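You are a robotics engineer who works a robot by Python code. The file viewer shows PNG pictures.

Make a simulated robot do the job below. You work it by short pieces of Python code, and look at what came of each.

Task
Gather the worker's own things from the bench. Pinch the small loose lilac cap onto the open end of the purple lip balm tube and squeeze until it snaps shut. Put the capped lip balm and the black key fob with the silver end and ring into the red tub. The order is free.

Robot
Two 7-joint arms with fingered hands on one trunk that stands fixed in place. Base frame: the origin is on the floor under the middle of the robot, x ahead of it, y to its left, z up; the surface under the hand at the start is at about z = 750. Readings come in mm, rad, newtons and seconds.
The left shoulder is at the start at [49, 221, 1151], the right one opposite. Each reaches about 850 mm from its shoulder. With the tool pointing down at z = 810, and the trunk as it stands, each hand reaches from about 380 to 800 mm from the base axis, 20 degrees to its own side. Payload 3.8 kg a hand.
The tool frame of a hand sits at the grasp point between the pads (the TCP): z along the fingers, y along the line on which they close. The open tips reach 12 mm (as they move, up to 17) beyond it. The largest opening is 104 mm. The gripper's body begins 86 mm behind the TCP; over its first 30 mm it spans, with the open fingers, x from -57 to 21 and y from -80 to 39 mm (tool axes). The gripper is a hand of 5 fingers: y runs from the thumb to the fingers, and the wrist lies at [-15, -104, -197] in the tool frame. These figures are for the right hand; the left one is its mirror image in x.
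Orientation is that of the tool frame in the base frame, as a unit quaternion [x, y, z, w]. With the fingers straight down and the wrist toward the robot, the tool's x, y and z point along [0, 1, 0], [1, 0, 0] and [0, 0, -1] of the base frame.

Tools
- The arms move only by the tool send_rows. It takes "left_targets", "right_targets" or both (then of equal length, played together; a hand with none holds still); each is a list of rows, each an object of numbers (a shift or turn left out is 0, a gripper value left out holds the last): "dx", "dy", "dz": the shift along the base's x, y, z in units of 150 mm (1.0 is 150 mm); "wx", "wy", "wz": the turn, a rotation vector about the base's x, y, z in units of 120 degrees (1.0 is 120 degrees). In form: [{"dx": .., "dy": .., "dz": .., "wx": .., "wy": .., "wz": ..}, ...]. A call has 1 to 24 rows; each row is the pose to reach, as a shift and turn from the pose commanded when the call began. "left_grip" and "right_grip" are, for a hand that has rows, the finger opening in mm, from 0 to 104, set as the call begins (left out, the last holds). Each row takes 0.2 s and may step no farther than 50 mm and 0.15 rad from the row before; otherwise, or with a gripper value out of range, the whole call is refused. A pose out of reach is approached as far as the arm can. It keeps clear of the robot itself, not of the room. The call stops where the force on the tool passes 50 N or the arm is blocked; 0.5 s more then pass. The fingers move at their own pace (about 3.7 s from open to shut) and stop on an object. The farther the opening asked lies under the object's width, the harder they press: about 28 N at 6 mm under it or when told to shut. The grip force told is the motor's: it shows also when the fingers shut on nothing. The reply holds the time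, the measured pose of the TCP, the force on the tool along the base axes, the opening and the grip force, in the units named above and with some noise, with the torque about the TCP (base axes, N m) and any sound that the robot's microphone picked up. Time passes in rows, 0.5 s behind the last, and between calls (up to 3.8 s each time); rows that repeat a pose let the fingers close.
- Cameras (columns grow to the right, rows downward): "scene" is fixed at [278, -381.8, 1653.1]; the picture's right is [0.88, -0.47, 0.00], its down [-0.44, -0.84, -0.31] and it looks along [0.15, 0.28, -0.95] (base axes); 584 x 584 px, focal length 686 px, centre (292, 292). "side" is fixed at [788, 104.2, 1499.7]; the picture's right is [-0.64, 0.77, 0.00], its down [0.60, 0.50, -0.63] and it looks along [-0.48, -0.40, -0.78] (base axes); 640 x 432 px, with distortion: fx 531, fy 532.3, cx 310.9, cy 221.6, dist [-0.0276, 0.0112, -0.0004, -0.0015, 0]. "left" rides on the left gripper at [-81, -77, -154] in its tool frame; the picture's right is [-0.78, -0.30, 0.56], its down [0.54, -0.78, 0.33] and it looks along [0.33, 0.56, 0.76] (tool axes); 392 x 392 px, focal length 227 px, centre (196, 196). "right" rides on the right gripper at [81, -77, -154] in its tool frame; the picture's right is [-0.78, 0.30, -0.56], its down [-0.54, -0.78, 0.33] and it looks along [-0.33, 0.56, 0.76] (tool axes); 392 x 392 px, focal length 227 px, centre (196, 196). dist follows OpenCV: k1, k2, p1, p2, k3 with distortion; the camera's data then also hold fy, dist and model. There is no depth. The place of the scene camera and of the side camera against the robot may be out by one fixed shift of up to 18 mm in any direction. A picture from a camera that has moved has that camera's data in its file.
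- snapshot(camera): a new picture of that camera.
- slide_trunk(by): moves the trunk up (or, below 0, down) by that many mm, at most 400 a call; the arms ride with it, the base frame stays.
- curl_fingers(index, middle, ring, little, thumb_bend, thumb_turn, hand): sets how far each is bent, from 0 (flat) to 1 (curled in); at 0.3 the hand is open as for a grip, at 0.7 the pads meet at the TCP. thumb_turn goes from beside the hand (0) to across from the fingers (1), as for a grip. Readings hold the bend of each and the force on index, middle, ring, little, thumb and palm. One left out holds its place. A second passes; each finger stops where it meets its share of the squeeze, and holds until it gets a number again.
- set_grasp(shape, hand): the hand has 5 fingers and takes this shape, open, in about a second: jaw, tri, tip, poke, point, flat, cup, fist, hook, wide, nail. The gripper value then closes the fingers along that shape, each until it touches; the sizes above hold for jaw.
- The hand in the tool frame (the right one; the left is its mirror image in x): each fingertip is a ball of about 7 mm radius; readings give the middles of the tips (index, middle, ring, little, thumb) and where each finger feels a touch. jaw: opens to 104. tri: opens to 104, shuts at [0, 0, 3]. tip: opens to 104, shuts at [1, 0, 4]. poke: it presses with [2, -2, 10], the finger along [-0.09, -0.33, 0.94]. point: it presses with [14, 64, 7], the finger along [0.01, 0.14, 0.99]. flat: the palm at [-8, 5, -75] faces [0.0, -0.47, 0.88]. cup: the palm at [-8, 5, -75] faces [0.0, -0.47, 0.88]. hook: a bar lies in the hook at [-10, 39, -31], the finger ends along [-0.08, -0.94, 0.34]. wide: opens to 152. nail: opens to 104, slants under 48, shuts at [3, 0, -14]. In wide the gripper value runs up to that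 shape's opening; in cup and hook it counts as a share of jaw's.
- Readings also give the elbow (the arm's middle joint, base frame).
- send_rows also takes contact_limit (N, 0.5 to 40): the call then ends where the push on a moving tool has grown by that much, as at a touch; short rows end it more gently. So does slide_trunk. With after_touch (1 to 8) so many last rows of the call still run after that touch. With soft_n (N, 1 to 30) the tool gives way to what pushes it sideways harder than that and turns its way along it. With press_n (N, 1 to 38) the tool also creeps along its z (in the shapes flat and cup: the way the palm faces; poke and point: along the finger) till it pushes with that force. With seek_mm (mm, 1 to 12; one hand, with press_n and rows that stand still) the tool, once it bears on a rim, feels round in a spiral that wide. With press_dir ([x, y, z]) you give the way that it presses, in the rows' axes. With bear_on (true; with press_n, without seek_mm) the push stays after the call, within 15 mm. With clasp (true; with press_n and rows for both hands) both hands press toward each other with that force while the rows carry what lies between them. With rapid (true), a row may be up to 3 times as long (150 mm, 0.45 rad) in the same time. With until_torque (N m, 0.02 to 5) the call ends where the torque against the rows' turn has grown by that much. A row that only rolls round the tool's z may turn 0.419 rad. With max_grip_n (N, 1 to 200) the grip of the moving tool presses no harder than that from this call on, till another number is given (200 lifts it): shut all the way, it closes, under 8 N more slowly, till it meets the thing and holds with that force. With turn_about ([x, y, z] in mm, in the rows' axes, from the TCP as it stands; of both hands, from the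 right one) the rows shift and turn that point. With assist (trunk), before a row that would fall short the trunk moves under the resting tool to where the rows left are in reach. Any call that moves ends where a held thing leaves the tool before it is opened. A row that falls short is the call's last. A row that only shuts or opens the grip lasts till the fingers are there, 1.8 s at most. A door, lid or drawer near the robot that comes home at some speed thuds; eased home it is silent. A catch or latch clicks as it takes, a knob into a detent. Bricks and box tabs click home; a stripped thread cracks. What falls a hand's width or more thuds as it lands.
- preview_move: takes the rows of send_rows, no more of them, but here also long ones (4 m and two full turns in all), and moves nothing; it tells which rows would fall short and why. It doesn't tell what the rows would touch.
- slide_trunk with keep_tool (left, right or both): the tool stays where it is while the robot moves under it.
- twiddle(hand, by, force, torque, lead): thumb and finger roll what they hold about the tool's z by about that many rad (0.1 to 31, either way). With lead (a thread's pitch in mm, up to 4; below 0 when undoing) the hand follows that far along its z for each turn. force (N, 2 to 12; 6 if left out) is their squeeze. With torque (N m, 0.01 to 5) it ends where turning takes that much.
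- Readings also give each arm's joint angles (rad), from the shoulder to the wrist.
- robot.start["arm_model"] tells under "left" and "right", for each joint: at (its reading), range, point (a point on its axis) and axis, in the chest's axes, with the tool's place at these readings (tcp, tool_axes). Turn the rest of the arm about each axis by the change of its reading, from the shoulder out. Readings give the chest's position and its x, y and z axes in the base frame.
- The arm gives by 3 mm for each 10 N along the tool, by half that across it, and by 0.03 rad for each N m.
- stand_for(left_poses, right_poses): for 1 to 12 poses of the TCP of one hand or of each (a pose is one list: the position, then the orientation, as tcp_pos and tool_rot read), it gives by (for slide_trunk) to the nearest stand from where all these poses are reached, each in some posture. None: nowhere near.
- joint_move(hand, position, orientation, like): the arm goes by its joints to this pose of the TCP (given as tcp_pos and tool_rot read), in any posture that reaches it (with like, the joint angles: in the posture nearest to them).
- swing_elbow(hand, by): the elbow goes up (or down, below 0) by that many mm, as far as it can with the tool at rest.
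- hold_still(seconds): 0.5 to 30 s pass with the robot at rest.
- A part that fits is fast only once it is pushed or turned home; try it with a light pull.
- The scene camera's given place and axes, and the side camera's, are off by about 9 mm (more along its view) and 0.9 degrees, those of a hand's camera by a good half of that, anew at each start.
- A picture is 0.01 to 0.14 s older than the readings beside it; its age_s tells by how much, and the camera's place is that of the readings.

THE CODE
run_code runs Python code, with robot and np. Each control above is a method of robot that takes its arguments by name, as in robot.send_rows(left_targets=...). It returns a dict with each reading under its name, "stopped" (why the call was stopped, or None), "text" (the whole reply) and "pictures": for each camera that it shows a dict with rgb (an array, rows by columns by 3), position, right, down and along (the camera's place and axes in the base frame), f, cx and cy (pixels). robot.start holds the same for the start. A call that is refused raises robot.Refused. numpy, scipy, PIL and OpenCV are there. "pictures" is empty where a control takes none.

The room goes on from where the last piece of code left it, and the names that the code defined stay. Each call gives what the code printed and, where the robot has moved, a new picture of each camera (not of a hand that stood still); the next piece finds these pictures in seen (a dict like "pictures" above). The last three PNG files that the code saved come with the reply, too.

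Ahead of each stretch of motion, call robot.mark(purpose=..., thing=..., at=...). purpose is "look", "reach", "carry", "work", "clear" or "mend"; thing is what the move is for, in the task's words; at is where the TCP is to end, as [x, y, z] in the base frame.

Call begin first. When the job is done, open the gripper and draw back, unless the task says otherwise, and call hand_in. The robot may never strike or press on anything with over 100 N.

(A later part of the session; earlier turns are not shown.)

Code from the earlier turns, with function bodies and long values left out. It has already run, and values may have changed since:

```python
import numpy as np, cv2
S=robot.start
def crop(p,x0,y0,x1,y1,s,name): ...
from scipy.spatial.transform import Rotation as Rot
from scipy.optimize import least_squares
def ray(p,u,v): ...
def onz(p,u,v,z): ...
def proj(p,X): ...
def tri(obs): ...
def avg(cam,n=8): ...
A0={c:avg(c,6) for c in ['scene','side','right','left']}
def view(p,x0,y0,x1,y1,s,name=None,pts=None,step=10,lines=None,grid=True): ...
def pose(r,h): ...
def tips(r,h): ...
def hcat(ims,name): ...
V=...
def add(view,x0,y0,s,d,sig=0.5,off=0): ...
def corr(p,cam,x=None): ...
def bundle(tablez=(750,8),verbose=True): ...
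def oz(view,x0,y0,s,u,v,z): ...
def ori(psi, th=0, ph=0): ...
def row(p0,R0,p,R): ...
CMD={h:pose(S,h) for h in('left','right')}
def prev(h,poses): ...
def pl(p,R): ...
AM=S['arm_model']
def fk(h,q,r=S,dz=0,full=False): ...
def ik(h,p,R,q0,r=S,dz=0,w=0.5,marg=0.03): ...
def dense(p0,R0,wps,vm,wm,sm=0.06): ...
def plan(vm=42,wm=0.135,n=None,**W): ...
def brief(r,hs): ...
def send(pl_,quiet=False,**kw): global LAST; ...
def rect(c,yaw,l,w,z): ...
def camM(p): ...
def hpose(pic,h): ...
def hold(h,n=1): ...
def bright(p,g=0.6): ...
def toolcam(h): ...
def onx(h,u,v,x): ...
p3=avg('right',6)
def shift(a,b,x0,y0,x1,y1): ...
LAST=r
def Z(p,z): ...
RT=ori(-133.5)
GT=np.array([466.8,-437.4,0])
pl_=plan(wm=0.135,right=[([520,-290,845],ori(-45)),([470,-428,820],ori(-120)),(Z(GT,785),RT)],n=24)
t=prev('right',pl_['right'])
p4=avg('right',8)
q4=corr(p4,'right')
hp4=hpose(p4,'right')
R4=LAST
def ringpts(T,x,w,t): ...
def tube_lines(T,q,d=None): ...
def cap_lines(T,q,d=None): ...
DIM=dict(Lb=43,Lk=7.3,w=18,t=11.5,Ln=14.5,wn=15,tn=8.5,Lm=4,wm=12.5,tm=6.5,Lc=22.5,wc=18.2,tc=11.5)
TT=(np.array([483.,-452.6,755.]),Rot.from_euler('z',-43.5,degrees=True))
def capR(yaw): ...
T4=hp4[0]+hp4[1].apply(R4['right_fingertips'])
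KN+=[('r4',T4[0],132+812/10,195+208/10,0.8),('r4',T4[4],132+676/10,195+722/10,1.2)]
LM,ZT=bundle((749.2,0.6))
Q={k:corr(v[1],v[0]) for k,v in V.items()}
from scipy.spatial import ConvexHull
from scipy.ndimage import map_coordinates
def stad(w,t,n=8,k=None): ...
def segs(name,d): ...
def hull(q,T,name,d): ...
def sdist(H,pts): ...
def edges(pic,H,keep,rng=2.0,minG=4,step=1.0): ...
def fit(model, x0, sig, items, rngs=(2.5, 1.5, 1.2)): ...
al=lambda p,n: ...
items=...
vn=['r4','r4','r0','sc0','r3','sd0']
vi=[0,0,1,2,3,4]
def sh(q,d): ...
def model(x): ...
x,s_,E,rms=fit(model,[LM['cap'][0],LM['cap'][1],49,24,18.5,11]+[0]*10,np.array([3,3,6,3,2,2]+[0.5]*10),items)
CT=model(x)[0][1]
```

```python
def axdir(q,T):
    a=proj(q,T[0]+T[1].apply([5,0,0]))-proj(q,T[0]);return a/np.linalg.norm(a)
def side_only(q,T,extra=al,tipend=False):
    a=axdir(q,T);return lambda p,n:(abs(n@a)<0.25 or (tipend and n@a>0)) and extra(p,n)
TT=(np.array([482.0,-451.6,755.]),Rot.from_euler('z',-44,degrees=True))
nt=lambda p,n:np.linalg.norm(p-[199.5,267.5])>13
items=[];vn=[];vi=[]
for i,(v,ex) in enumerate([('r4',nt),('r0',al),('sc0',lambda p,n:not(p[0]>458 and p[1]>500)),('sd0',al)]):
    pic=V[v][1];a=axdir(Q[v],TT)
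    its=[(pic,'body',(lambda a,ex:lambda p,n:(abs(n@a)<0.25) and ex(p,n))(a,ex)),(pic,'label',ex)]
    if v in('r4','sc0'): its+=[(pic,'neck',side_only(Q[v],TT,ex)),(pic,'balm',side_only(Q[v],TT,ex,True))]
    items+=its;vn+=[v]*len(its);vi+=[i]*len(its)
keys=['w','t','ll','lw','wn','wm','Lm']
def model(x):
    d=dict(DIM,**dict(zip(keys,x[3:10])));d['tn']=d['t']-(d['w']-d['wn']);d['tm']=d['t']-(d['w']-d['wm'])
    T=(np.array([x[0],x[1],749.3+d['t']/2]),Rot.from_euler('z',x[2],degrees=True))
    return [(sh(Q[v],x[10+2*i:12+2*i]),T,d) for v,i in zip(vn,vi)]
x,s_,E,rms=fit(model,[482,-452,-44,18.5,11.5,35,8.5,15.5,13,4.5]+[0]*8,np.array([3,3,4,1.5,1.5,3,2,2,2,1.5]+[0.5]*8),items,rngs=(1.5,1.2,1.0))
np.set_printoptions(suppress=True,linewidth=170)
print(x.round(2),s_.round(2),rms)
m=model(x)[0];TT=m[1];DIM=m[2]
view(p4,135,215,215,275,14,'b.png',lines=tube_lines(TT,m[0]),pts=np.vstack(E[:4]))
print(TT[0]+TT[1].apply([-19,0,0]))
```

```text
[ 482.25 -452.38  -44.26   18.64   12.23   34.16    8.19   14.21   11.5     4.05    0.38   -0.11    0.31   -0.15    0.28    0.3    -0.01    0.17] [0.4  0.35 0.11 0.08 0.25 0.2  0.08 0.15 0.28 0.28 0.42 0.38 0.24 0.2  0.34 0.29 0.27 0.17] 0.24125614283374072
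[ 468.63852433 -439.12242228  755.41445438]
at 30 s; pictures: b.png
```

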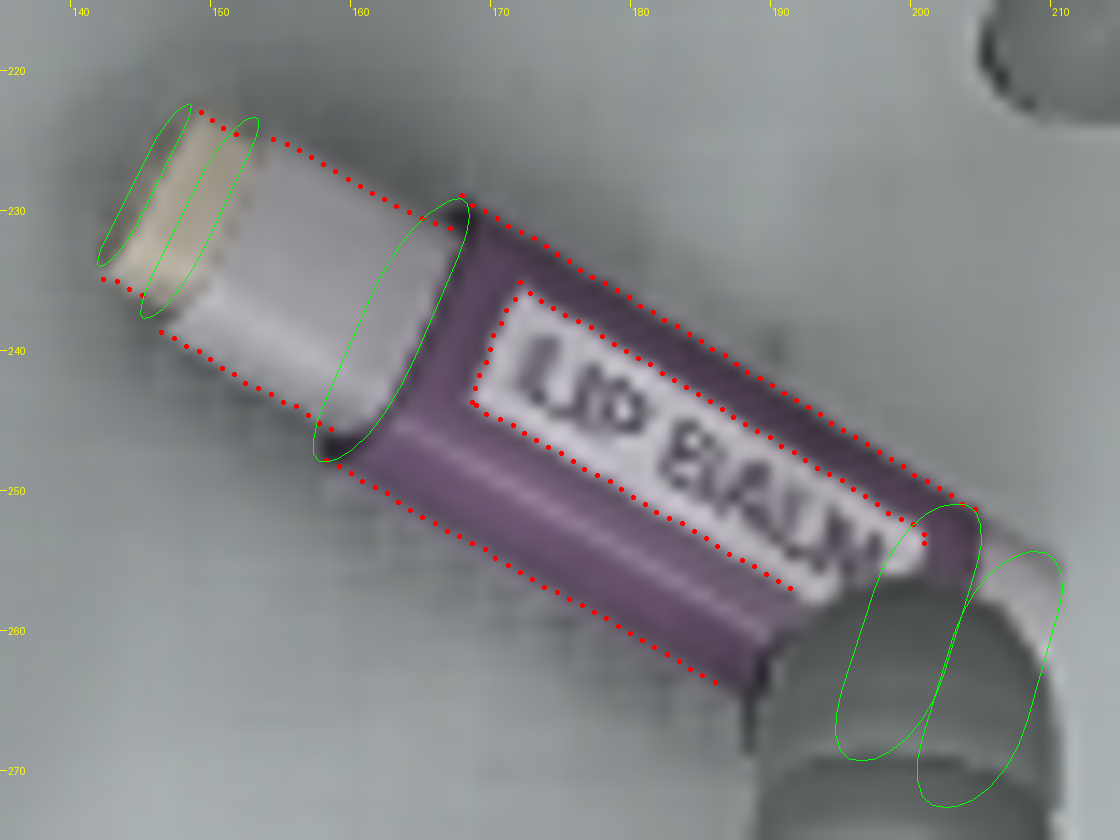

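```python
RT=ori(-134.2); GT=np.array([466.4,-437.6,0])
r=send(plan(vm=15,right=[(Z(GT,750),RT)]))
assert not r['stopped'] and abs(r['right_contact_force'][2])<4
r=send(plan(vm=4,n=3,right=[(Z(GT,740),RT)]),contact_limit=2.5)
zc=r['right_tcp_pos'][2]
assert r['stopped'] and zc<749
r=send(hold('right',5),right_grip=0,max_grip_n=5,press_n=3)
p5=avg('right',6); print(hpose(p5,'right')[0])
view(bright(p5,0.8),145,190,245,290,10,'a.png')
```

```text
t 31.2 stopped: None
  right pos [466.5, -438.4, 750.4] cmd [ 466.4 -437.6  750. ] rot err deg [ 0.1  0.2 -0.4] F [-0.3, 0.0, -0.5] T [0.02, 0.0, -0.01] w 29.1 gf 0.0 ff [0.1, 0.0, 0.0, 0.0, 0.0, 0.0]
    tips [[2.4, 22.1, -12.4], [-9.2, -3.4, -47.6], [-24.7, -7.1, -55.4], [-36.1, -8.1, -62.5], [2.3, -23.5, -15.1]] q [1.019, 0.86, -1.107, 1.232, 0.892, -1.932, 2.635] elbow [220.7, -424.5, 1029.0]
  > right joints allow a turn about the tool's z of: [0.524, -2.269]
t 32.4 stopped: stopped in row 3 (right hand): the force on the tool changed by as much as was asked; the commanded pose now lies on the row's line, as far along as the tool got
  right pos [466.6, -439.1, 745.0] cmd [ 466.6 -439.1  745. ] rot err deg [0. 0. 0.] F [-0.1, -0.9, 0.2] T [0.02, -0.01, -0.01] w 29.1 gf 0.0 ff [0.1, 0.1, 0.0, 0.0, 0.0, 0.0]
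    tips [[2.3, 21.7, -13.5], [-9.2, -3.4, -47.6], [-24.7, -7.1, -55.4], [-36.1, -8.1, -62.5], [1.9, -22.0, -15.0]] q [1.011, 0.853, -1.107, 1.22, 0.885, -1.918, 2.634] elbow [217.2, -424.3, 1029.2]
  > right joints allow a turn about the tool's z of: [0.524, -2.269]
  > stopped in row 3 (right hand): the force on the tool changed by as much as was asked; the commanded pose now lies on the row's line, as far along as the tool got
t 35.0 stopped: None
  right pos [466.9, -437.9, 744.5] cmd [ 466.9 -437.9  744.5] rot err deg [0. 0. 0.] F [0.0, 1.1, 3.0] T [-0.05, -0.01, 0.04] w 12.7 gf 4.8 ff [8.4, 0.0, 0.0, 0.1, 6.4, 0.0]
    tips [[3.0, 13.0, -13.1], [-8.7, -3.0, -56.6], [-25.6, -5.9, -63.4], [-36.6, -6.0, -68.6], [3.1, -15.4, -14.8]] q [1.009, 0.853, -1.107, 1.222, 0.883, -1.918, 2.635] elbow [220.2, -425.8, 1024.5]
  > left_mean force: [-0.03, -0.39, -0.15]
  > right_mean force: [-0.46, -0.18, 3.59]
  > right_touch: [[4.1, 9.1, -10.6], -, -, -, [3.1, -10.1, -13.0]]
  > right joints allow a turn about the tool's z of: [0.524, -2.269]
[ 467.86949625 -438.57813808  744.84123198]
at 35 s; pictures: scene, right, side, a.png
```

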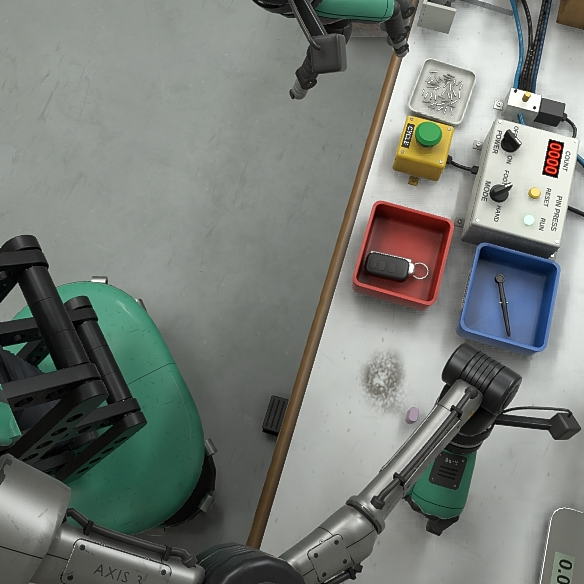

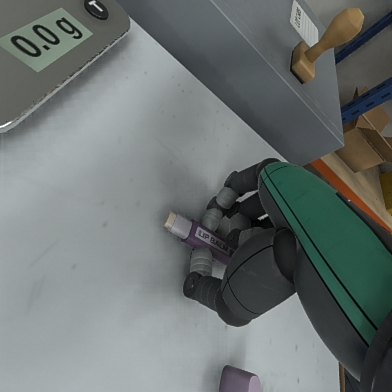

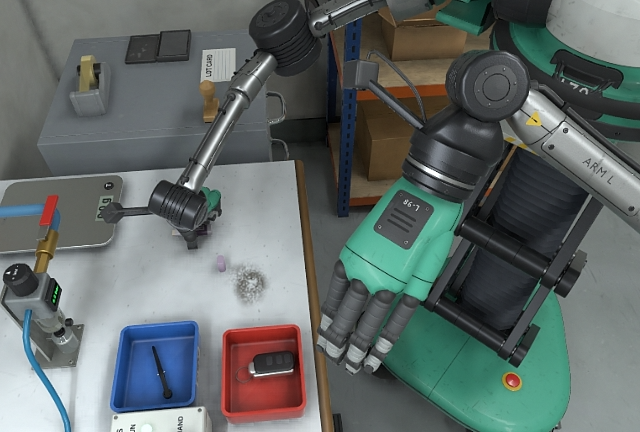

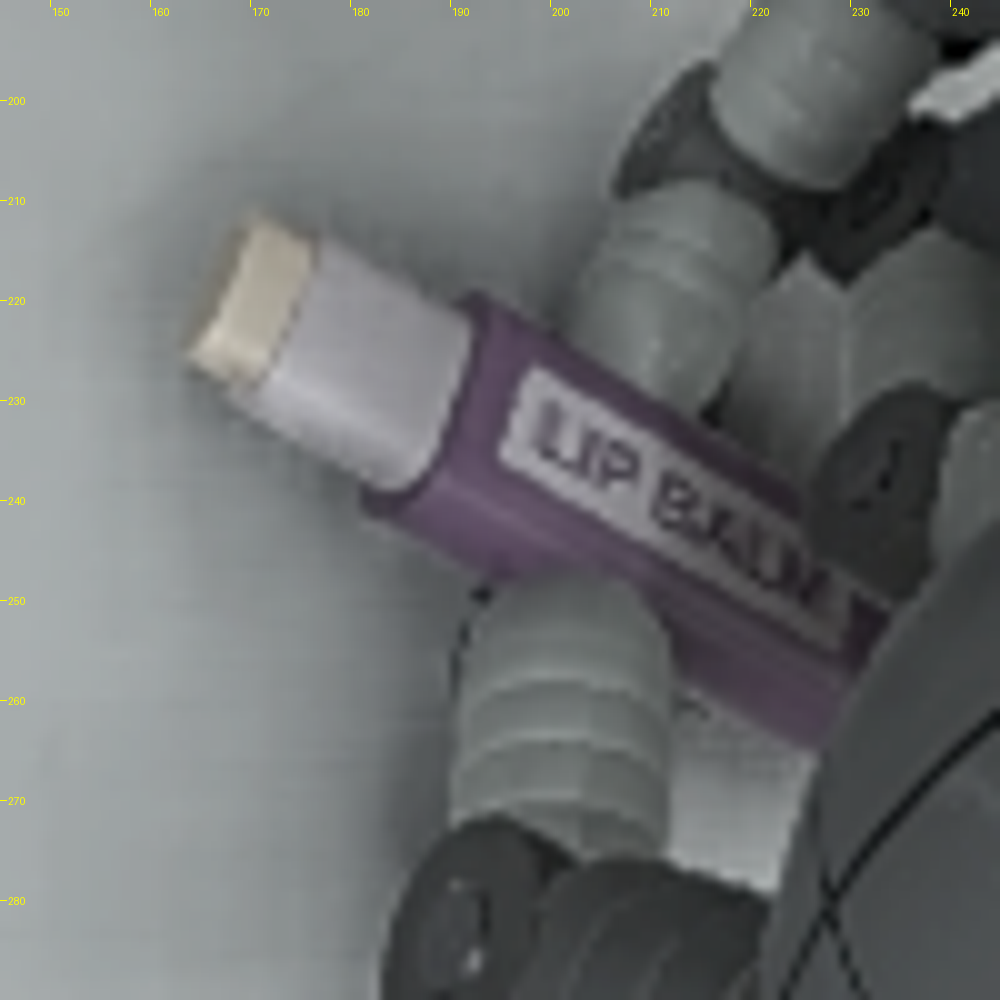

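```python
robot.mark(purpose='carry',thing='purple lip balm tube',at=[466.,-437.,776.])
CMD['right']=(Z(GT,743.5),RT)
r=send({'right':[(Z(GT,743.5+d),RT) for d in(5,13,21,29,34)]})
p6=avg('right',6); print(shift(p5,p6,178,220,222,246))
hcat([view(bright(x,0.8),155,200,240,275,7) for x in(p5,p6)],'a.png')
import time
# fast numpy FK/IK
def rodr(a,t):
    K=np.array([[0,-a[2],a[1]],[a[2],0,-a[0]],[-a[1],a[0],0]]);return np.eye(3)+np.sin(t)*K+(1-np.cos(t))*K@K
AMn={h:{k:np.array(v,float) for k,v in AM[h].items()} for h in AM}
def fkj(h,q,r,dz=0):
    m=AMn[h];R=np.array(r['chest axes']).T;t=np.array(r['chest position'])+[0,0,dz];pts=[];axs=[]
    for i in range(7):
        pt=m['point'][i];ax=m['axis'][i];pts.append(R@pt+t);axs.append(R@ax);Ri=rodr(ax,q[i]-m['at'][i]);t=t+R@(pt-Ri@pt);R=R@Ri
    p=R@m['tcp']+t;pts=np.array(pts);axs=np.array(axs)
    return p,R@m['tool_axes'].T,np.vstack([np.cross(axs,p-pts).T,300*axs.T]),pts
def ik2(h,p,R,q,r,dz=0,marg=0.1,it=40):
    lo,hi=AMn[h]['range'][:,0]+marg,AMn[h]['range'][:,1]-marg;q=np.clip(q,lo,hi);M=R.as_matrix()
    for _ in range(it):
        pp,RR,J,pts=fkj(h,q,r,dz);e=np.r_[p-pp,300*Rot.from_matrix(M@RR.T).as_rotvec()]
        if np.linalg.norm(e)<0.3:break
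        for _2 in range(2):
            d=J.T@np.linalg.solve(J@J.T+300*np.eye(6),e);bad=((q<=lo+1e-6)&(d<0))|((q>=hi-1e-6)&(d>0))
            if not bad.any():break
            J=J*~bad
        q=np.clip(q+d*min(1,0.35/np.abs(d).max()),lo,hi)
    return q,np.linalg.norm(e),pts
RC=ori(-44.8,-30); CinL=RC.inv()*capR(45.2)   # cap frame in left tool
qL=ik2('left',np.array([488,-346,768.]),RC,np.array([1.63,-.37,-1.53,.74,1.67,-.78,.49]),S,-200,0.02)[0]
qR=ik2('right',np.array([430,-400,820.]),ori(-40,20),np.array([1.3,1.2,-1.2,2,1.2,-1.2,1.2]),S,-200)[0]
def search(T,r,dz):
    res=[]
    for psi in range(-75,46,15):
      for th in (15,30,45,60,75,90):
        for ph in(-30,0,30):
          Rr=ori(psi,th,ph)
          a,ea,pa_=ik2('right',T-Rr.apply([40,0,-11]),Rr,qR,r,dz,0.15)
          if ea>1 or pa_[5,2]<860: continue
          for flip in(0,180):
            Rl=Rr*Rot.from_euler('x',flip,degrees=True)*CinL.inv()
            if (Rl*RC.inv()).magnitude()>1.6: continue
            b,eb,pb_=ik2('left',T+Rr.apply([20,0,0]),Rl,qL,r,dz,0.1)
            if eb<1 and pb_[5,2]>880: res.append((round(np.degrees((Rl*RC.inv()).magnitude())),psi,th,ph,flip,a.round(1),b.round(1),pa_[5].round(),pb_[5].round()))
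    return sorted(res,key=lambda x:x[0])
t0=time.time()
for x in search(np.array([485,-295,850.]),S,-200)[:25]: print(*x)
print(time.time()-t0)
```

```text
t 36.4 stopped: None
  right pos [467.4, -438.4, 777.5] cmd [ 466.4 -437.6  777.5] rot err deg [ 0.1  0.2 -0.2] F [0.2, 0.6, -0.7] T [0.04, -0.01, 0.03] w 12.3 gf 4.9 ff [5.3, 0.0, 0.1, 0.0, 4.8, 0.1]
    tips [[3.0, 13.0, -13.1], [-8.7, -3.0, -56.6], [-25.6, -5.9, -63.4], [-36.6, -6.0, -68.6], [3.1, -15.4, -14.8]] q [1.033, 0.894, -1.075, 1.297, 0.901, -1.993, 2.635] elbow [217.9, -433.1, 1038.0]
  > right_touch: [[2.7, 8.6, -12.4], -, -, -, [3.8, -10.4, -12.5]]
  > right joints allow a turn about the tool's z of: [0.524, -2.269]
(array([-0.74,  0.27]), 0.71)
30 15 60 -30 0 [ 1.4  1.1 -1.3  1.   2.5 -1.7 -0.2] [ 1.6  0.1 -1.5  1.4  1.7 -0.3  0.4] [ 542. -499.  909.] [471. -73. 936.]
30 45 60 0 0 [ 1.5  1.  -1.4  1.   2.6 -1.7 -0.4] [ 1.8  0.1 -1.7  1.5  1.1 -0.3  1.1] [ 545. -502.  896.] [435. -87. 957.]
34 0 60 -30 0 [ 1.4  1.3 -1.3  1.3  2.6 -1.4 -0. ] [ 1.4 -0.  -1.2  1.1  2.1 -0.7 -0.2] [ 488. -507.  909.] [529. -77. 936.]
34 30 60 0 0 [ 1.5  1.3 -1.4  1.3  2.7 -1.3 -0.3] [ 1.5  0.  -1.3  1.3  1.9 -0.6 -0.1] [ 489. -511.  896.] [491. -81. 957.]
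42 15 60 0 0 [ 1.4  1.5 -1.4  1.6  2.7 -1.  -0.2] [ 1.5 -0.1 -1.1  0.9  2.1 -0.9 -0.6] [ 433. -504.  896.] [546. -90. 957.]
45 45 45 0 0 [ 1.5  1.1 -1.3  1.2  2.4 -1.6 -0.5] [ 1.3  0.2 -1.3  1.6  0.6 -0.3  1. ] [ 532. -489.  943.] [420. -72. 906.]
47 30 45 0 0 [ 1.5  1.3 -1.3  1.4  2.4 -1.3 -0.3] [ 1.3  0.1 -1.2  1.4  1.9 -0.4 -0.4] [ 480. -495.  943.] [480. -63. 906.]
54 15 45 0 0 [ 1.4  1.5 -1.3  1.7  2.4 -1.  -0.1] [ 1.3 -0.1 -1.   1.   2.2 -0.9 -0.9] [ 428. -487.  943.] [540. -69. 906.]
54 45 45 30 0 [ 0.8  1.4 -0.7  1.5  2.7 -1.  -0.6] [ 1.5  0.1 -1.3  1.3  1.9 -0.6 -0.6] [ 437. -507.  888.] [481. -81. 955.]
67 45 30 30 0 [ 1.3  1.5 -1.2  1.6  2.7 -0.9 -0.8] [ 1.3  0.1 -1.2  1.4  1.9 -0.4 -0.9] [ 427. -497.  917.] [466. -65. 912.]
74 30 30 30 0 [ 1.7  1.7 -1.6  1.9  2.6 -0.6 -0.6] [ 1.3 -0.1 -1.   1.1  2.1 -0.9 -1.3] [ 377. -475.  917.] [526. -68. 912.]
83 15 30 30 0 [ 1.5  1.8 -1.5  2.1  2.2 -0.3 -0.1] [ 1.5 -0.3 -1.1  0.5  2.5 -1.3 -1.6] [ 334. -441.  917.] [583. -86. 912.]
1.050032138824463
at 36 s; pictures: scene, right, side, a.png
```

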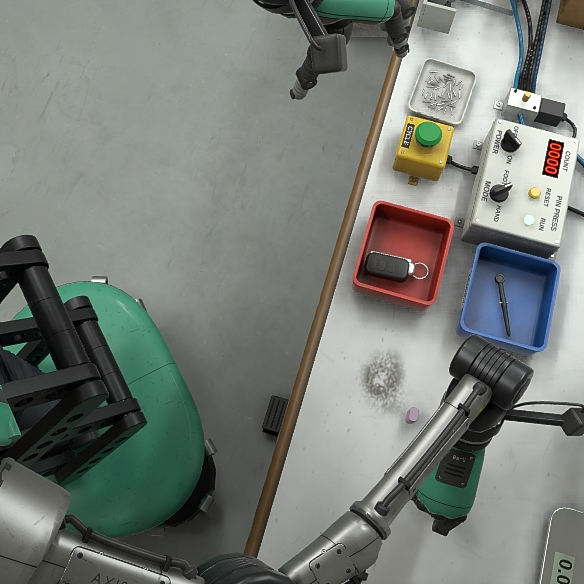

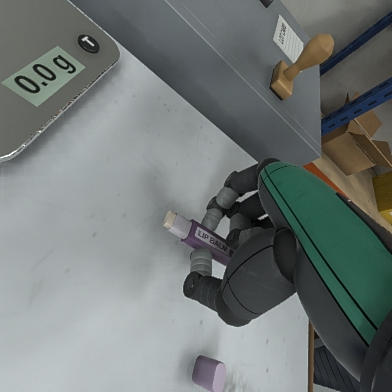

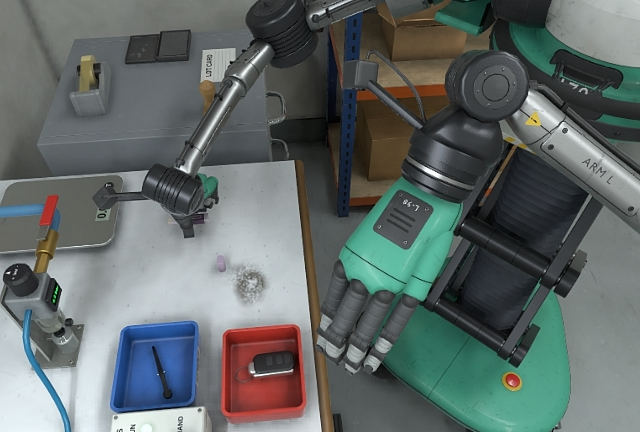

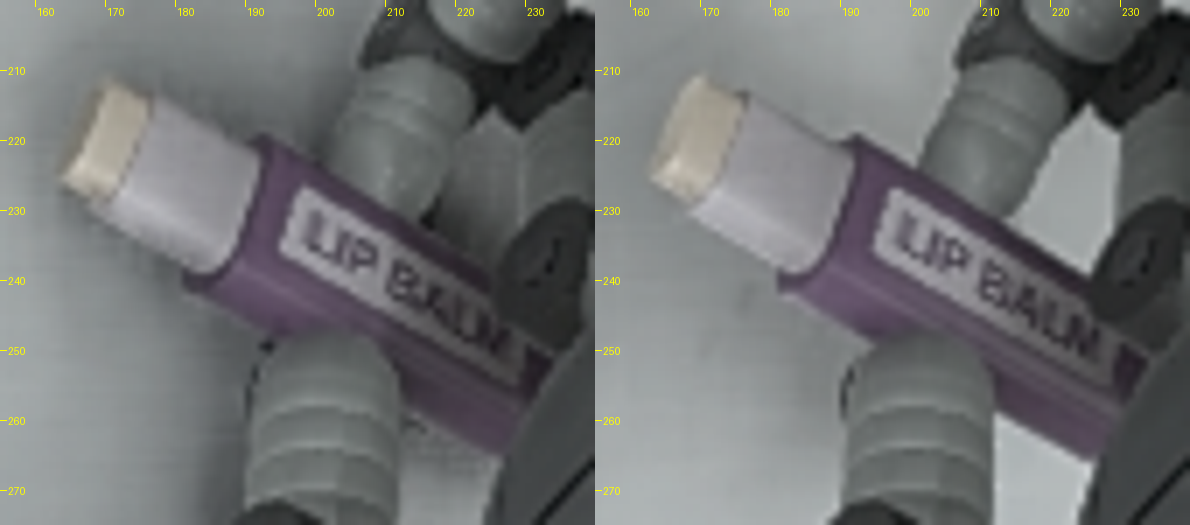

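```python
print('stamp top',tri([(Q['sd0'],208,88),(Q['r4'],318,55)]))
RW=ori(15,55); PW=np.array([452,-420,824.])
pl_=plan(right=[([466,-436,805],ori(-110,2)),([460,-428,824],ori(-45,22)),(PW,RW)],n=24)
print(max((b[1]*a[1].inv()).magnitude() for a,b in zip(pl_['right'],pl_['right'][1:])))
t=prev('right',pl_['right']); print(t)
if t.startswith('every'):
    robot.mark(purpose='carry',thing='purple lip balm tube',at=[float(v) for v in PW])
    r=send(pl_)
    p7=avg('right',6); print(shift(p6,p7,178,220,222,246))
    hcat([view(bright(x,0.8),155,200,240,275,7) for x in(p6,p7)],'a.png')
```

```text
stamp top (array([ 257.7, -606. ,  866.7]), [1.5, 1.5])
0.12278895104143916
every row is in reach
right fingertips at the last pose, as now bent (base frame): [[467.0, -426.0, 834.0], [462.0, -472.0, 849.0], [463.0, -487.0, 840.0], [466.0, -498.0, 833.0], [439.0, -435.0, 835.0]]
t 41.8 stopped: None
  right pos [452.2, -422.7, 823.4] cmd [ 452. -420.  824.] rot err deg [-0.2  0.1 -0. ] F [0.5, 0.2, 0.0] T [0.03, -0.01, 0.03] w 13.1 gf 4.6 ff [5.4, 0.0, 0.0, 0.1, 5.2, 0.0]
    tips [[3.7, 13.7, -14.6], [-8.7, -3.0, -56.6], [-24.4, -5.4, -63.6], [-37.2, -5.7, -69.5], [3.4, -15.7, -13.5]] q [0.822, 1.283, -1.14, 1.025, 2.798, -1.22, -0.775] elbow [126.1, -493.6, 1076.5]
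  > right_touch: [[4.4, 8.6, -13.0], -, -, -, [4.2, -11.2, -13.2]]
  > right joints allow a turn about the tool's z of: [2.443, -0.524]
(array([-0.49,  0.44]), 0.686)
at 42 s; pictures: scene, right, side, a.png
```

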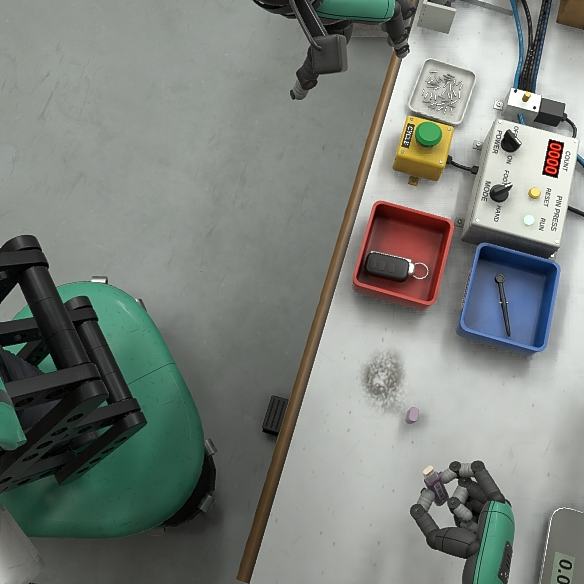

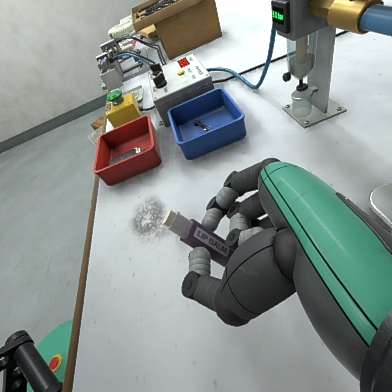

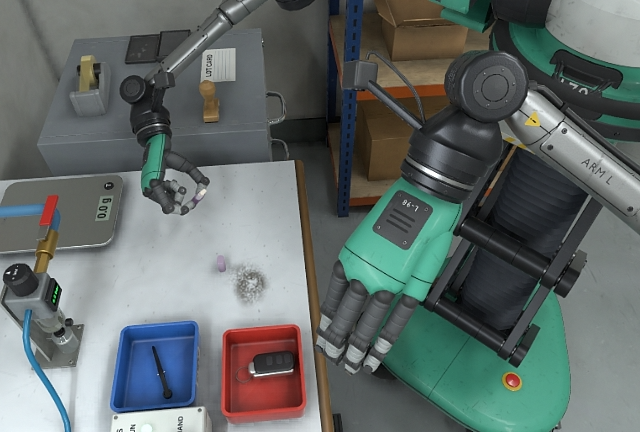

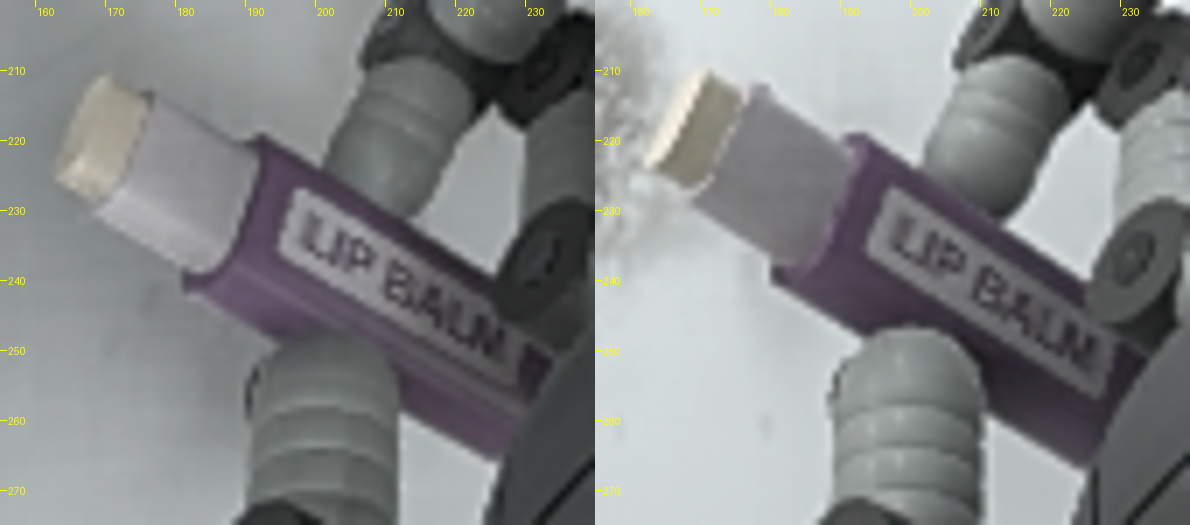

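```python
print(LAST['chest position'],LAST['chest axes'],LAST['trunk travel left (down, up)'])
print('stamp base',tri([(Q['sd0'],210,114),(Q['r4'],279,86)]))
print('cabinet',[onz(Q['sd0'],u,v,790).round() for u,v in[(38,146),(265,125),(260,28),(88,62)]])
for th in(-30,-36,-42):
    for ph in(3,6):
        R_=ori(-44.8,0,ph)*Rot.from_euler('y',th,degrees=True)
        print(th,ph,prev('left',[([500,-300,850],R_),([488.3,-346.2,770],R_)]).split('\n')[0][20:190])
```

```text
[8.7, 0.1, 1158.2] [[0.9908, 0.0, -0.1353], [0.0001, 1.0, 0.0001], [0.1353, -0.0002, 0.9908]] [-230.0, 226.0]
stamp base (array([ 268. , -601.9,  812.4]), [2.3, 2.3])
cabinet [array([ 536., -813.,  790.]), array([ 205., -510.,  790.]), array([ -57., -773.,  790.]), array([ 303., -981.,  790.])]
-30 3  short: row 2 (row 2: joint 2 at its end (1 is at the shoulder); short by 48.0 mm and 0.0 rad; the last pose is in reach with the trunk moved by -150.0 mm; with assist th
-30 6  short: row 2 (row 2: joint 2 at its end (1 is at the shoulder); short by 36.0 mm and 0.0 rad; the last pose is in reach with the trunk moved by -100.0 mm; with assist th
-36 3  short: row 2 (row 2: joint 2 at its end (1 is at the shoulder); short by 55.0 mm and 0.0 rad; the last pose is in reach with the trunk moved by -150.0 mm; with assist th
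-36 6  short: row 2 (row 2: joint 2 at its end (1 is at the shoulder); short by 46.0 mm and 0.0 rad; the last pose is in reach with the trunk moved by -100.0 mm; with assist th
-42 3  short: row 2 (row 2: joint 2 at its end (1 is at the shoulder); short by 66.0 mm and 0.0 rad; the last pose is in reach with the trunk moved by -150.0 mm; with assist th
-42 6  short: row 2 (row 2: joint 2 at its end (1 is at the shoulder); short by 57.0 mm and 0.0 rad; the last pose is in reach with the trunk moved by -150.0 mm; with assist th
at 42 s; pictures: scene, side
```

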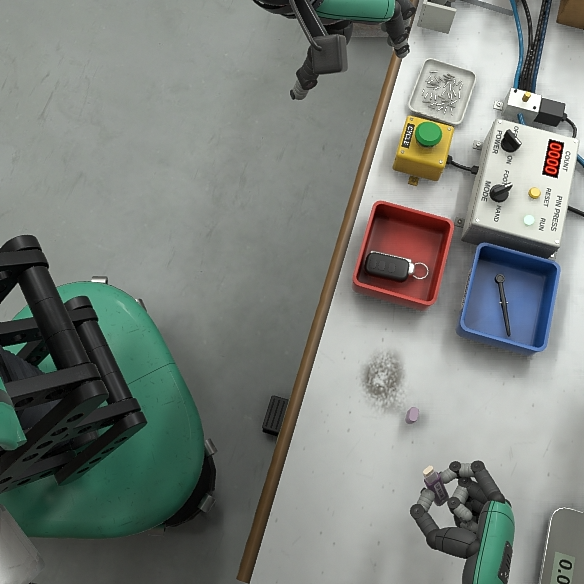

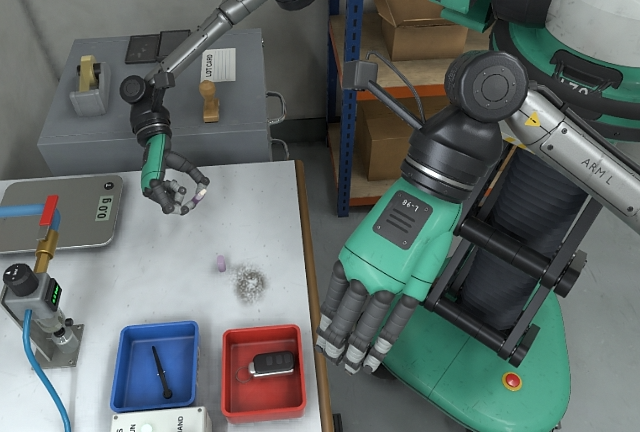

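```python
RC=ori(-44.8,0,3)*Rot.from_euler('y',-30,degrees=True)
RW=ori(6,46); PW=np.array([460,-418,834.])
pl_=plan(vm=34,left=[([497,-305,985],RC)],right=[(PW,RW)])
t=robot.preview_move(**{h+'_targets':[row(*CMD[h],p,R) for p,R in ps] for h,ps in pl_.items()})['text']; print(t)
if t.startswith('every'):
    robot.mark(purpose='reach',thing='lilac cap',at=[488.3,-346.2,769.])
    r=robot.set_grasp(shape='tip',hand='left'); brief(r,['left'])
    r=send(pl_,left_grip=28)
    if not r['stopped']:
        r=robot.slide_trunk(by=-150,keep_tool='right'); LAST=r; brief(r,['left','right']); print(r['chest position'],r['chest axes'])
```

```text
every row is in reach
left fingertips at the last pose, as now bent (base frame): [[532.0, -352.0, 988.0], [544.0, -343.0, 979.0], [556.0, -332.0, 974.0], [570.0, -313.0, 983.0], [454.0, -265.0, 980.0]]
right fingertips at the last pose, as now bent (base frame): [[474.0, -425.0, 846.0], [462.0, -466.0, 867.0], [461.0, -483.0, 860.0], [462.0, -495.0, 856.0], [445.0, -428.0, 846.0]]
t 42.7 stopped: None
  left pos [549.2, -25.7, 1053.5] cmd [ 550.5  -24.3 1053.7] rot err deg [0. 0. 0.] F [-0.1, -0.5, 0.4] T [0.02, -0.01, 0.03] w 98.8 gf 0.0 ff [0.0, 0.0, 0.0, 0.1, 0.1, 0.0]
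    tips [[-0.4, 57.8, 2.8], [9.2, -3.5, -42.0], [24.6, -7.2, -51.5], [36.6, -9.0, -56.1], [0.4, -59.5, 2.0]] q [1.496, 0.236, -1.049, 1.627, 0.737, -1.789, 1.066] elbow [335.7, 261.9, 1103.4]
  > right_touch: [[4.2, 7.6, -12.8], -, -, -, [4.8, -11.0, -13.1]]
t 45.2 stopped: None
  left pos [496.2, -307.8, 985.5] cmd [ 497. -305.  985.] rot err deg [ 0.1 -0.1 -0.1] F [0.7, 0.2, 0.4] T [0.03, 0.01, 0.02] w 28.6 gf 0.1 ff [0.1, 0.0, 0.0, 0.0, 0.0, 0.0]
    tips [[-0.3, 20.1, 3.6], [8.8, -4.0, -46.7], [24.8, -6.9, -54.9], [35.9, -8.2, -62.0], [-0.8, -22.5, 2.7]] q [1.518, -0.213, -1.307, 0.942, 1.47, -0.878, 0.422] elbow [325.7, 133.5, 1107.3]
  right pos [459.6, -419.0, 833.4] cmd [ 460. -418.  834.] rot err deg [-0.2 -0.2 -0.3] F [-0.3, 0.0, -0.5] T [0.01, 0.03, -0.04] w 12.6 gf 5.0 ff [5.1, 0.0, 0.0, 0.0, 4.7, 0.0]
    tips [[2.8, 13.0, -12.7], [-8.7, -3.0, -56.6], [-24.4, -5.4, -63.6], [-37.2, -5.7, -69.5], [3.0, -16.7, -14.8]] q [0.684, 1.473, -1.037, 1.354, 2.782, -0.859, -0.707] elbow [90.1, -509.1, 1115.0]
  > right_touch: [[2.8, 8.6, -12.8], -, -, -, [2.3, -9.9, -12.9]]
  > left joints allow a turn about the tool's z of: [0.524, -0.698]
  > right joints allow a turn about the tool's z of: [2.618, -1.047]
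t 48.1 stopped: None
  left pos [496.7, -306.2, 836.3] cmd [ 497. -305.  985.] rot err deg [0.1 0.  0.1] F [-0.7, -0.1, -0.6] T [-0.03, -0.04, -0.01] w 28.6 gf 0.0 ff [0.1, 0.1, 0.0, 0.1, 0.0, 0.0]
    tips [[-0.3, 20.1, 3.6], [8.8, -4.0, -46.7], [24.8, -6.9, -54.9], [35.9, -8.2, -62.0], [-0.8, -22.5, 2.7]] q [1.405, -0.29, -0.894, 1.288, 0.874, -1.246, 0.557] elbow [358.0, 115.2, 851.1]
  right pos [459.6, -420.9, 834.5] cmd [ 460. -418.  834.] rot err deg [-0.2 -0.3 -0.2] F [0.7, -0.3, -0.4] T [0.03, -0.02, 0.02] w 12.6 gf 4.8 ff [5.1, 0.0, 0.1, 0.1, 4.7, 0.0]
    tips [[2.8, 13.0, -12.7], [-8.7, -3.0, -56.6], [-24.4, -5.4, -63.6], [-37.2, -5.7, -69.5], [3.0, -16.7, -14.8]] q [1.112, 1.958, -1.038, 1.749, 2.864, -0.96, -0.487] elbow [67.4, -498.3, 1048.1]
  > right_touch: [[2.8, 9.1, -12.5], -, -, -, [2.8, -10.3, -12.8]]
[73.3, -0.0, 990.0] [[0.9329, 0.0, -0.3602], [0.0, 1.0, 0.0001], [0.3602, -0.0001, 0.9329]]
at 48 s; pictures: scene, right, left, side
```

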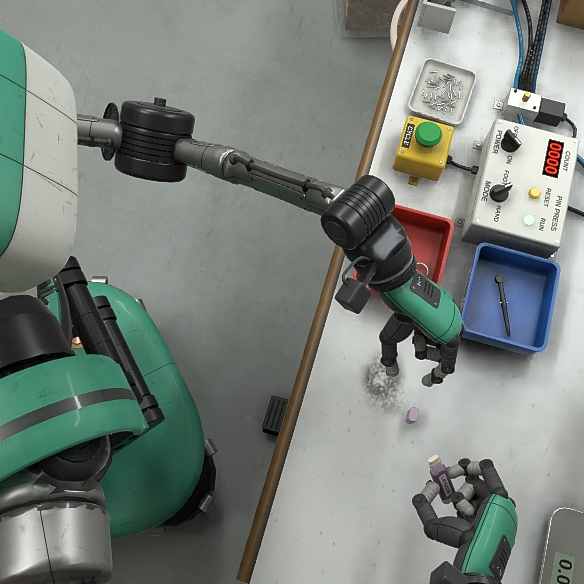

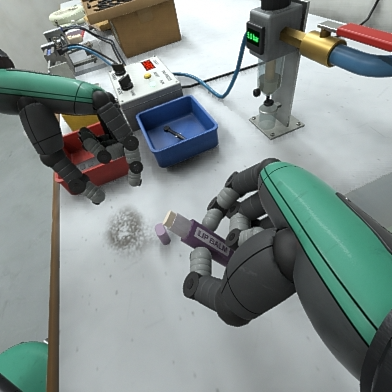

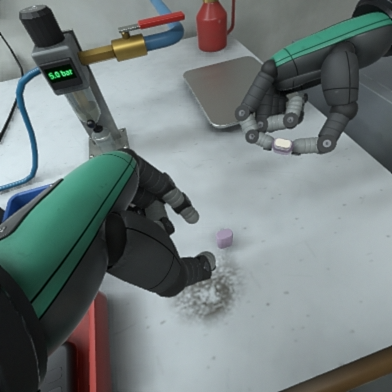

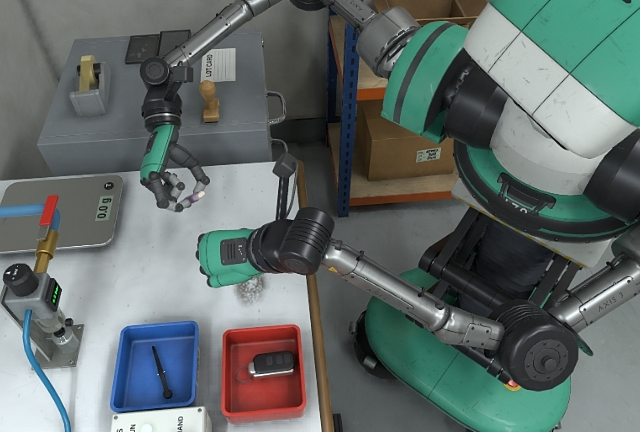

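```python
CMD['left']=(np.array([497,-305.5,835.5]),RC)
l1=avg('left',8); p8=avg('right',8); sc8=avg('scene',6); R8=LAST
V['l1']=('left',l1,None); V['r8']=('right',p8,None); V['sc8']=('scene',sc8,None); Q={k:corr(v[1],v[0]) for k,v in V.items()}
hl=hpose(l1,'left'); hr=hpose(p8,'right'); print(hl[0],hr[0])
TLs=hl[0]+hl[1].apply(LAST['left_fingertips']); TRs=hr[0]+hr[1].apply(LAST['right_fingertips'])
pts=np.vstack([TLs[[0,4]],TRs[[0,4]]]+[LM[k] for k in LM if k.startswith('T_')])
view(l1,170,195,270,285,10,'a.png',lines=cap_lines(CT,Q['l1']),pts=proj(Q['l1'],pts))
view(l1,245,115,325,170,13,'b.png',pts=proj(Q['l1'],pts))
hcat([view(p8,80,165,190,255,7,lines=cap_lines(CT,Q['r8']),pts=proj(Q['r8'],pts)),view(sc8,380,360,470,520,5,pts=proj(Q['sc8'],pts))],'c.png')
```

```text
[ 496.47491039 -306.10365904  836.45301795] [ 460.17954556 -420.29618764  836.48298212]
at 48 s; pictures: a.png, b.png, c.png
```

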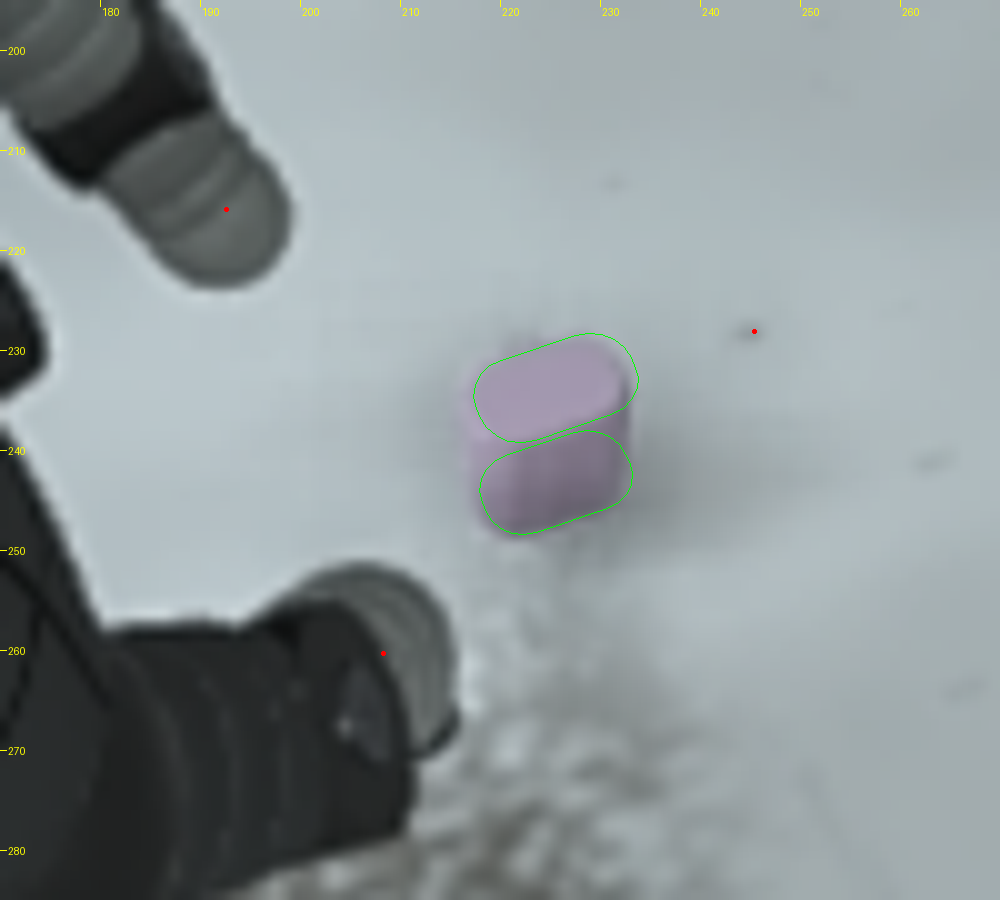

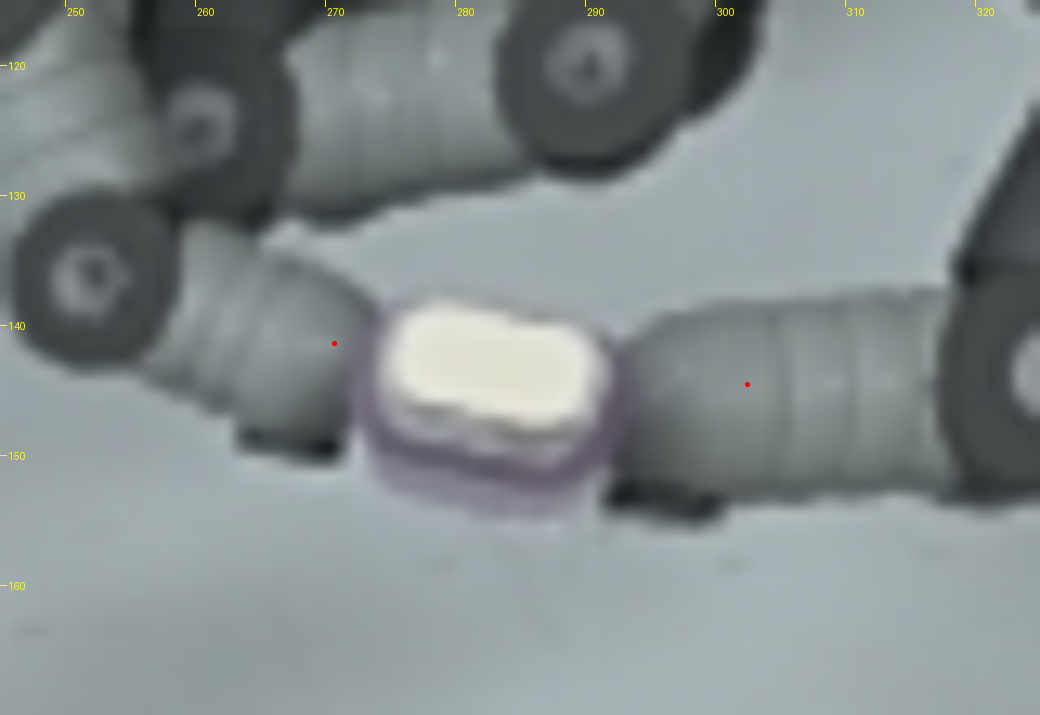

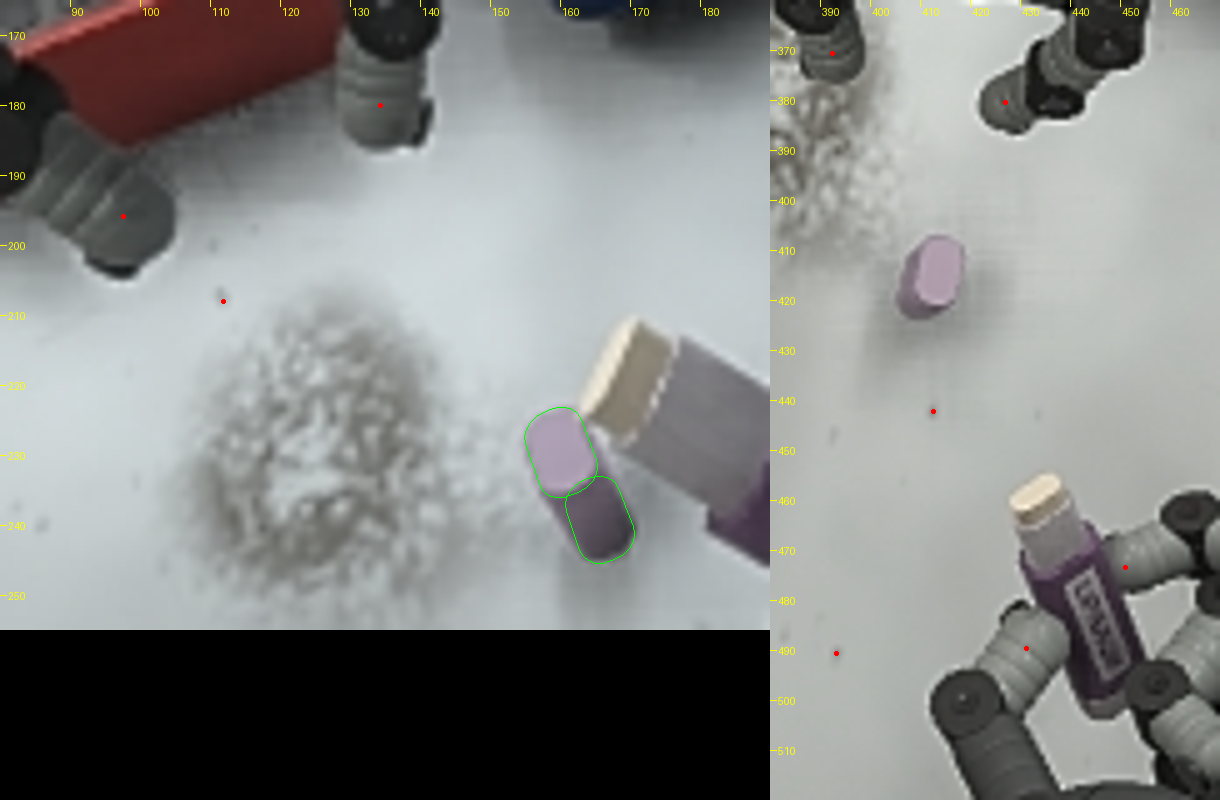

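```python
PC=np.array([488.5,-346.0,766.5])-RC.apply([-0.4,-0.6,3.2])
pl_=plan(vm=22,left=[(PC+[1,5,34],RC),(PC,RC)])
t=prev('left',pl_['left']); print(t)
if t.startswith('every'):
    r=send(pl_)
    l2=avg('left',6); p9=avg('right',6); sc9=avg('scene',4); hl=hpose(l2,'left'); print(hl[0])
    TLs=hl[0]+hl[1].apply(LAST['left_fingertips']); ql=corr(l2,'left')
    hcat([view(l2,170,195,240,280,8,lines=cap_lines(CT,ql)+[proj(ql,TLs[[0,4]])],pts=proj(ql,CT[0]+[0,0,17.3])),view(sc9,380,385,450,445,10,lines=[proj(Q['sc8'],TLs[[0,4]])],pts=proj(Q['sc8'],CT[0]+[0,0,17.3]))],'a.png')
```

```text
every row is in reach
left fingertips at the last pose, as now bent (base frame): [[502.0, -361.0, 766.0], [507.0, -319.0, 804.0], [518.0, -304.0, 803.0], [526.0, -294.0, 804.0], [473.0, -331.0, 765.0]]
t 49.8 stopped: None
  left pos [489.1, -345.4, 767.8] cmd [ 490.2 -344.9  769.1] rot err deg [0.1 0.  0.1] F [-0.4, -0.1, -0.2] T [-0.02, -0.02, 0.0] w 28.6 gf 0.0 ff [0.1, 0.0, 0.1, 0.0, 0.1, 0.0]
    tips [[-0.3, 20.1, 3.6], [8.8, -4.0, -46.7], [24.8, -6.9, -54.9], [35.9, -8.2, -62.0], [-0.8, -22.5, 2.7]] q [1.539, -0.271, -1.243, 1.119, 1.091, -0.916, 0.641] elbow [366.4, 116.3, 880.0]
  > right_touch: [[2.7, 8.7, -12.8], -, -, -, [2.9, -10.7, -12.5]]
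  > left joints allow a turn about the tool's z of: [0.698, -0.698]
[ 488.79109381 -345.20251366  769.65794281]
at 50 s; pictures: scene, left, side, a.png
```

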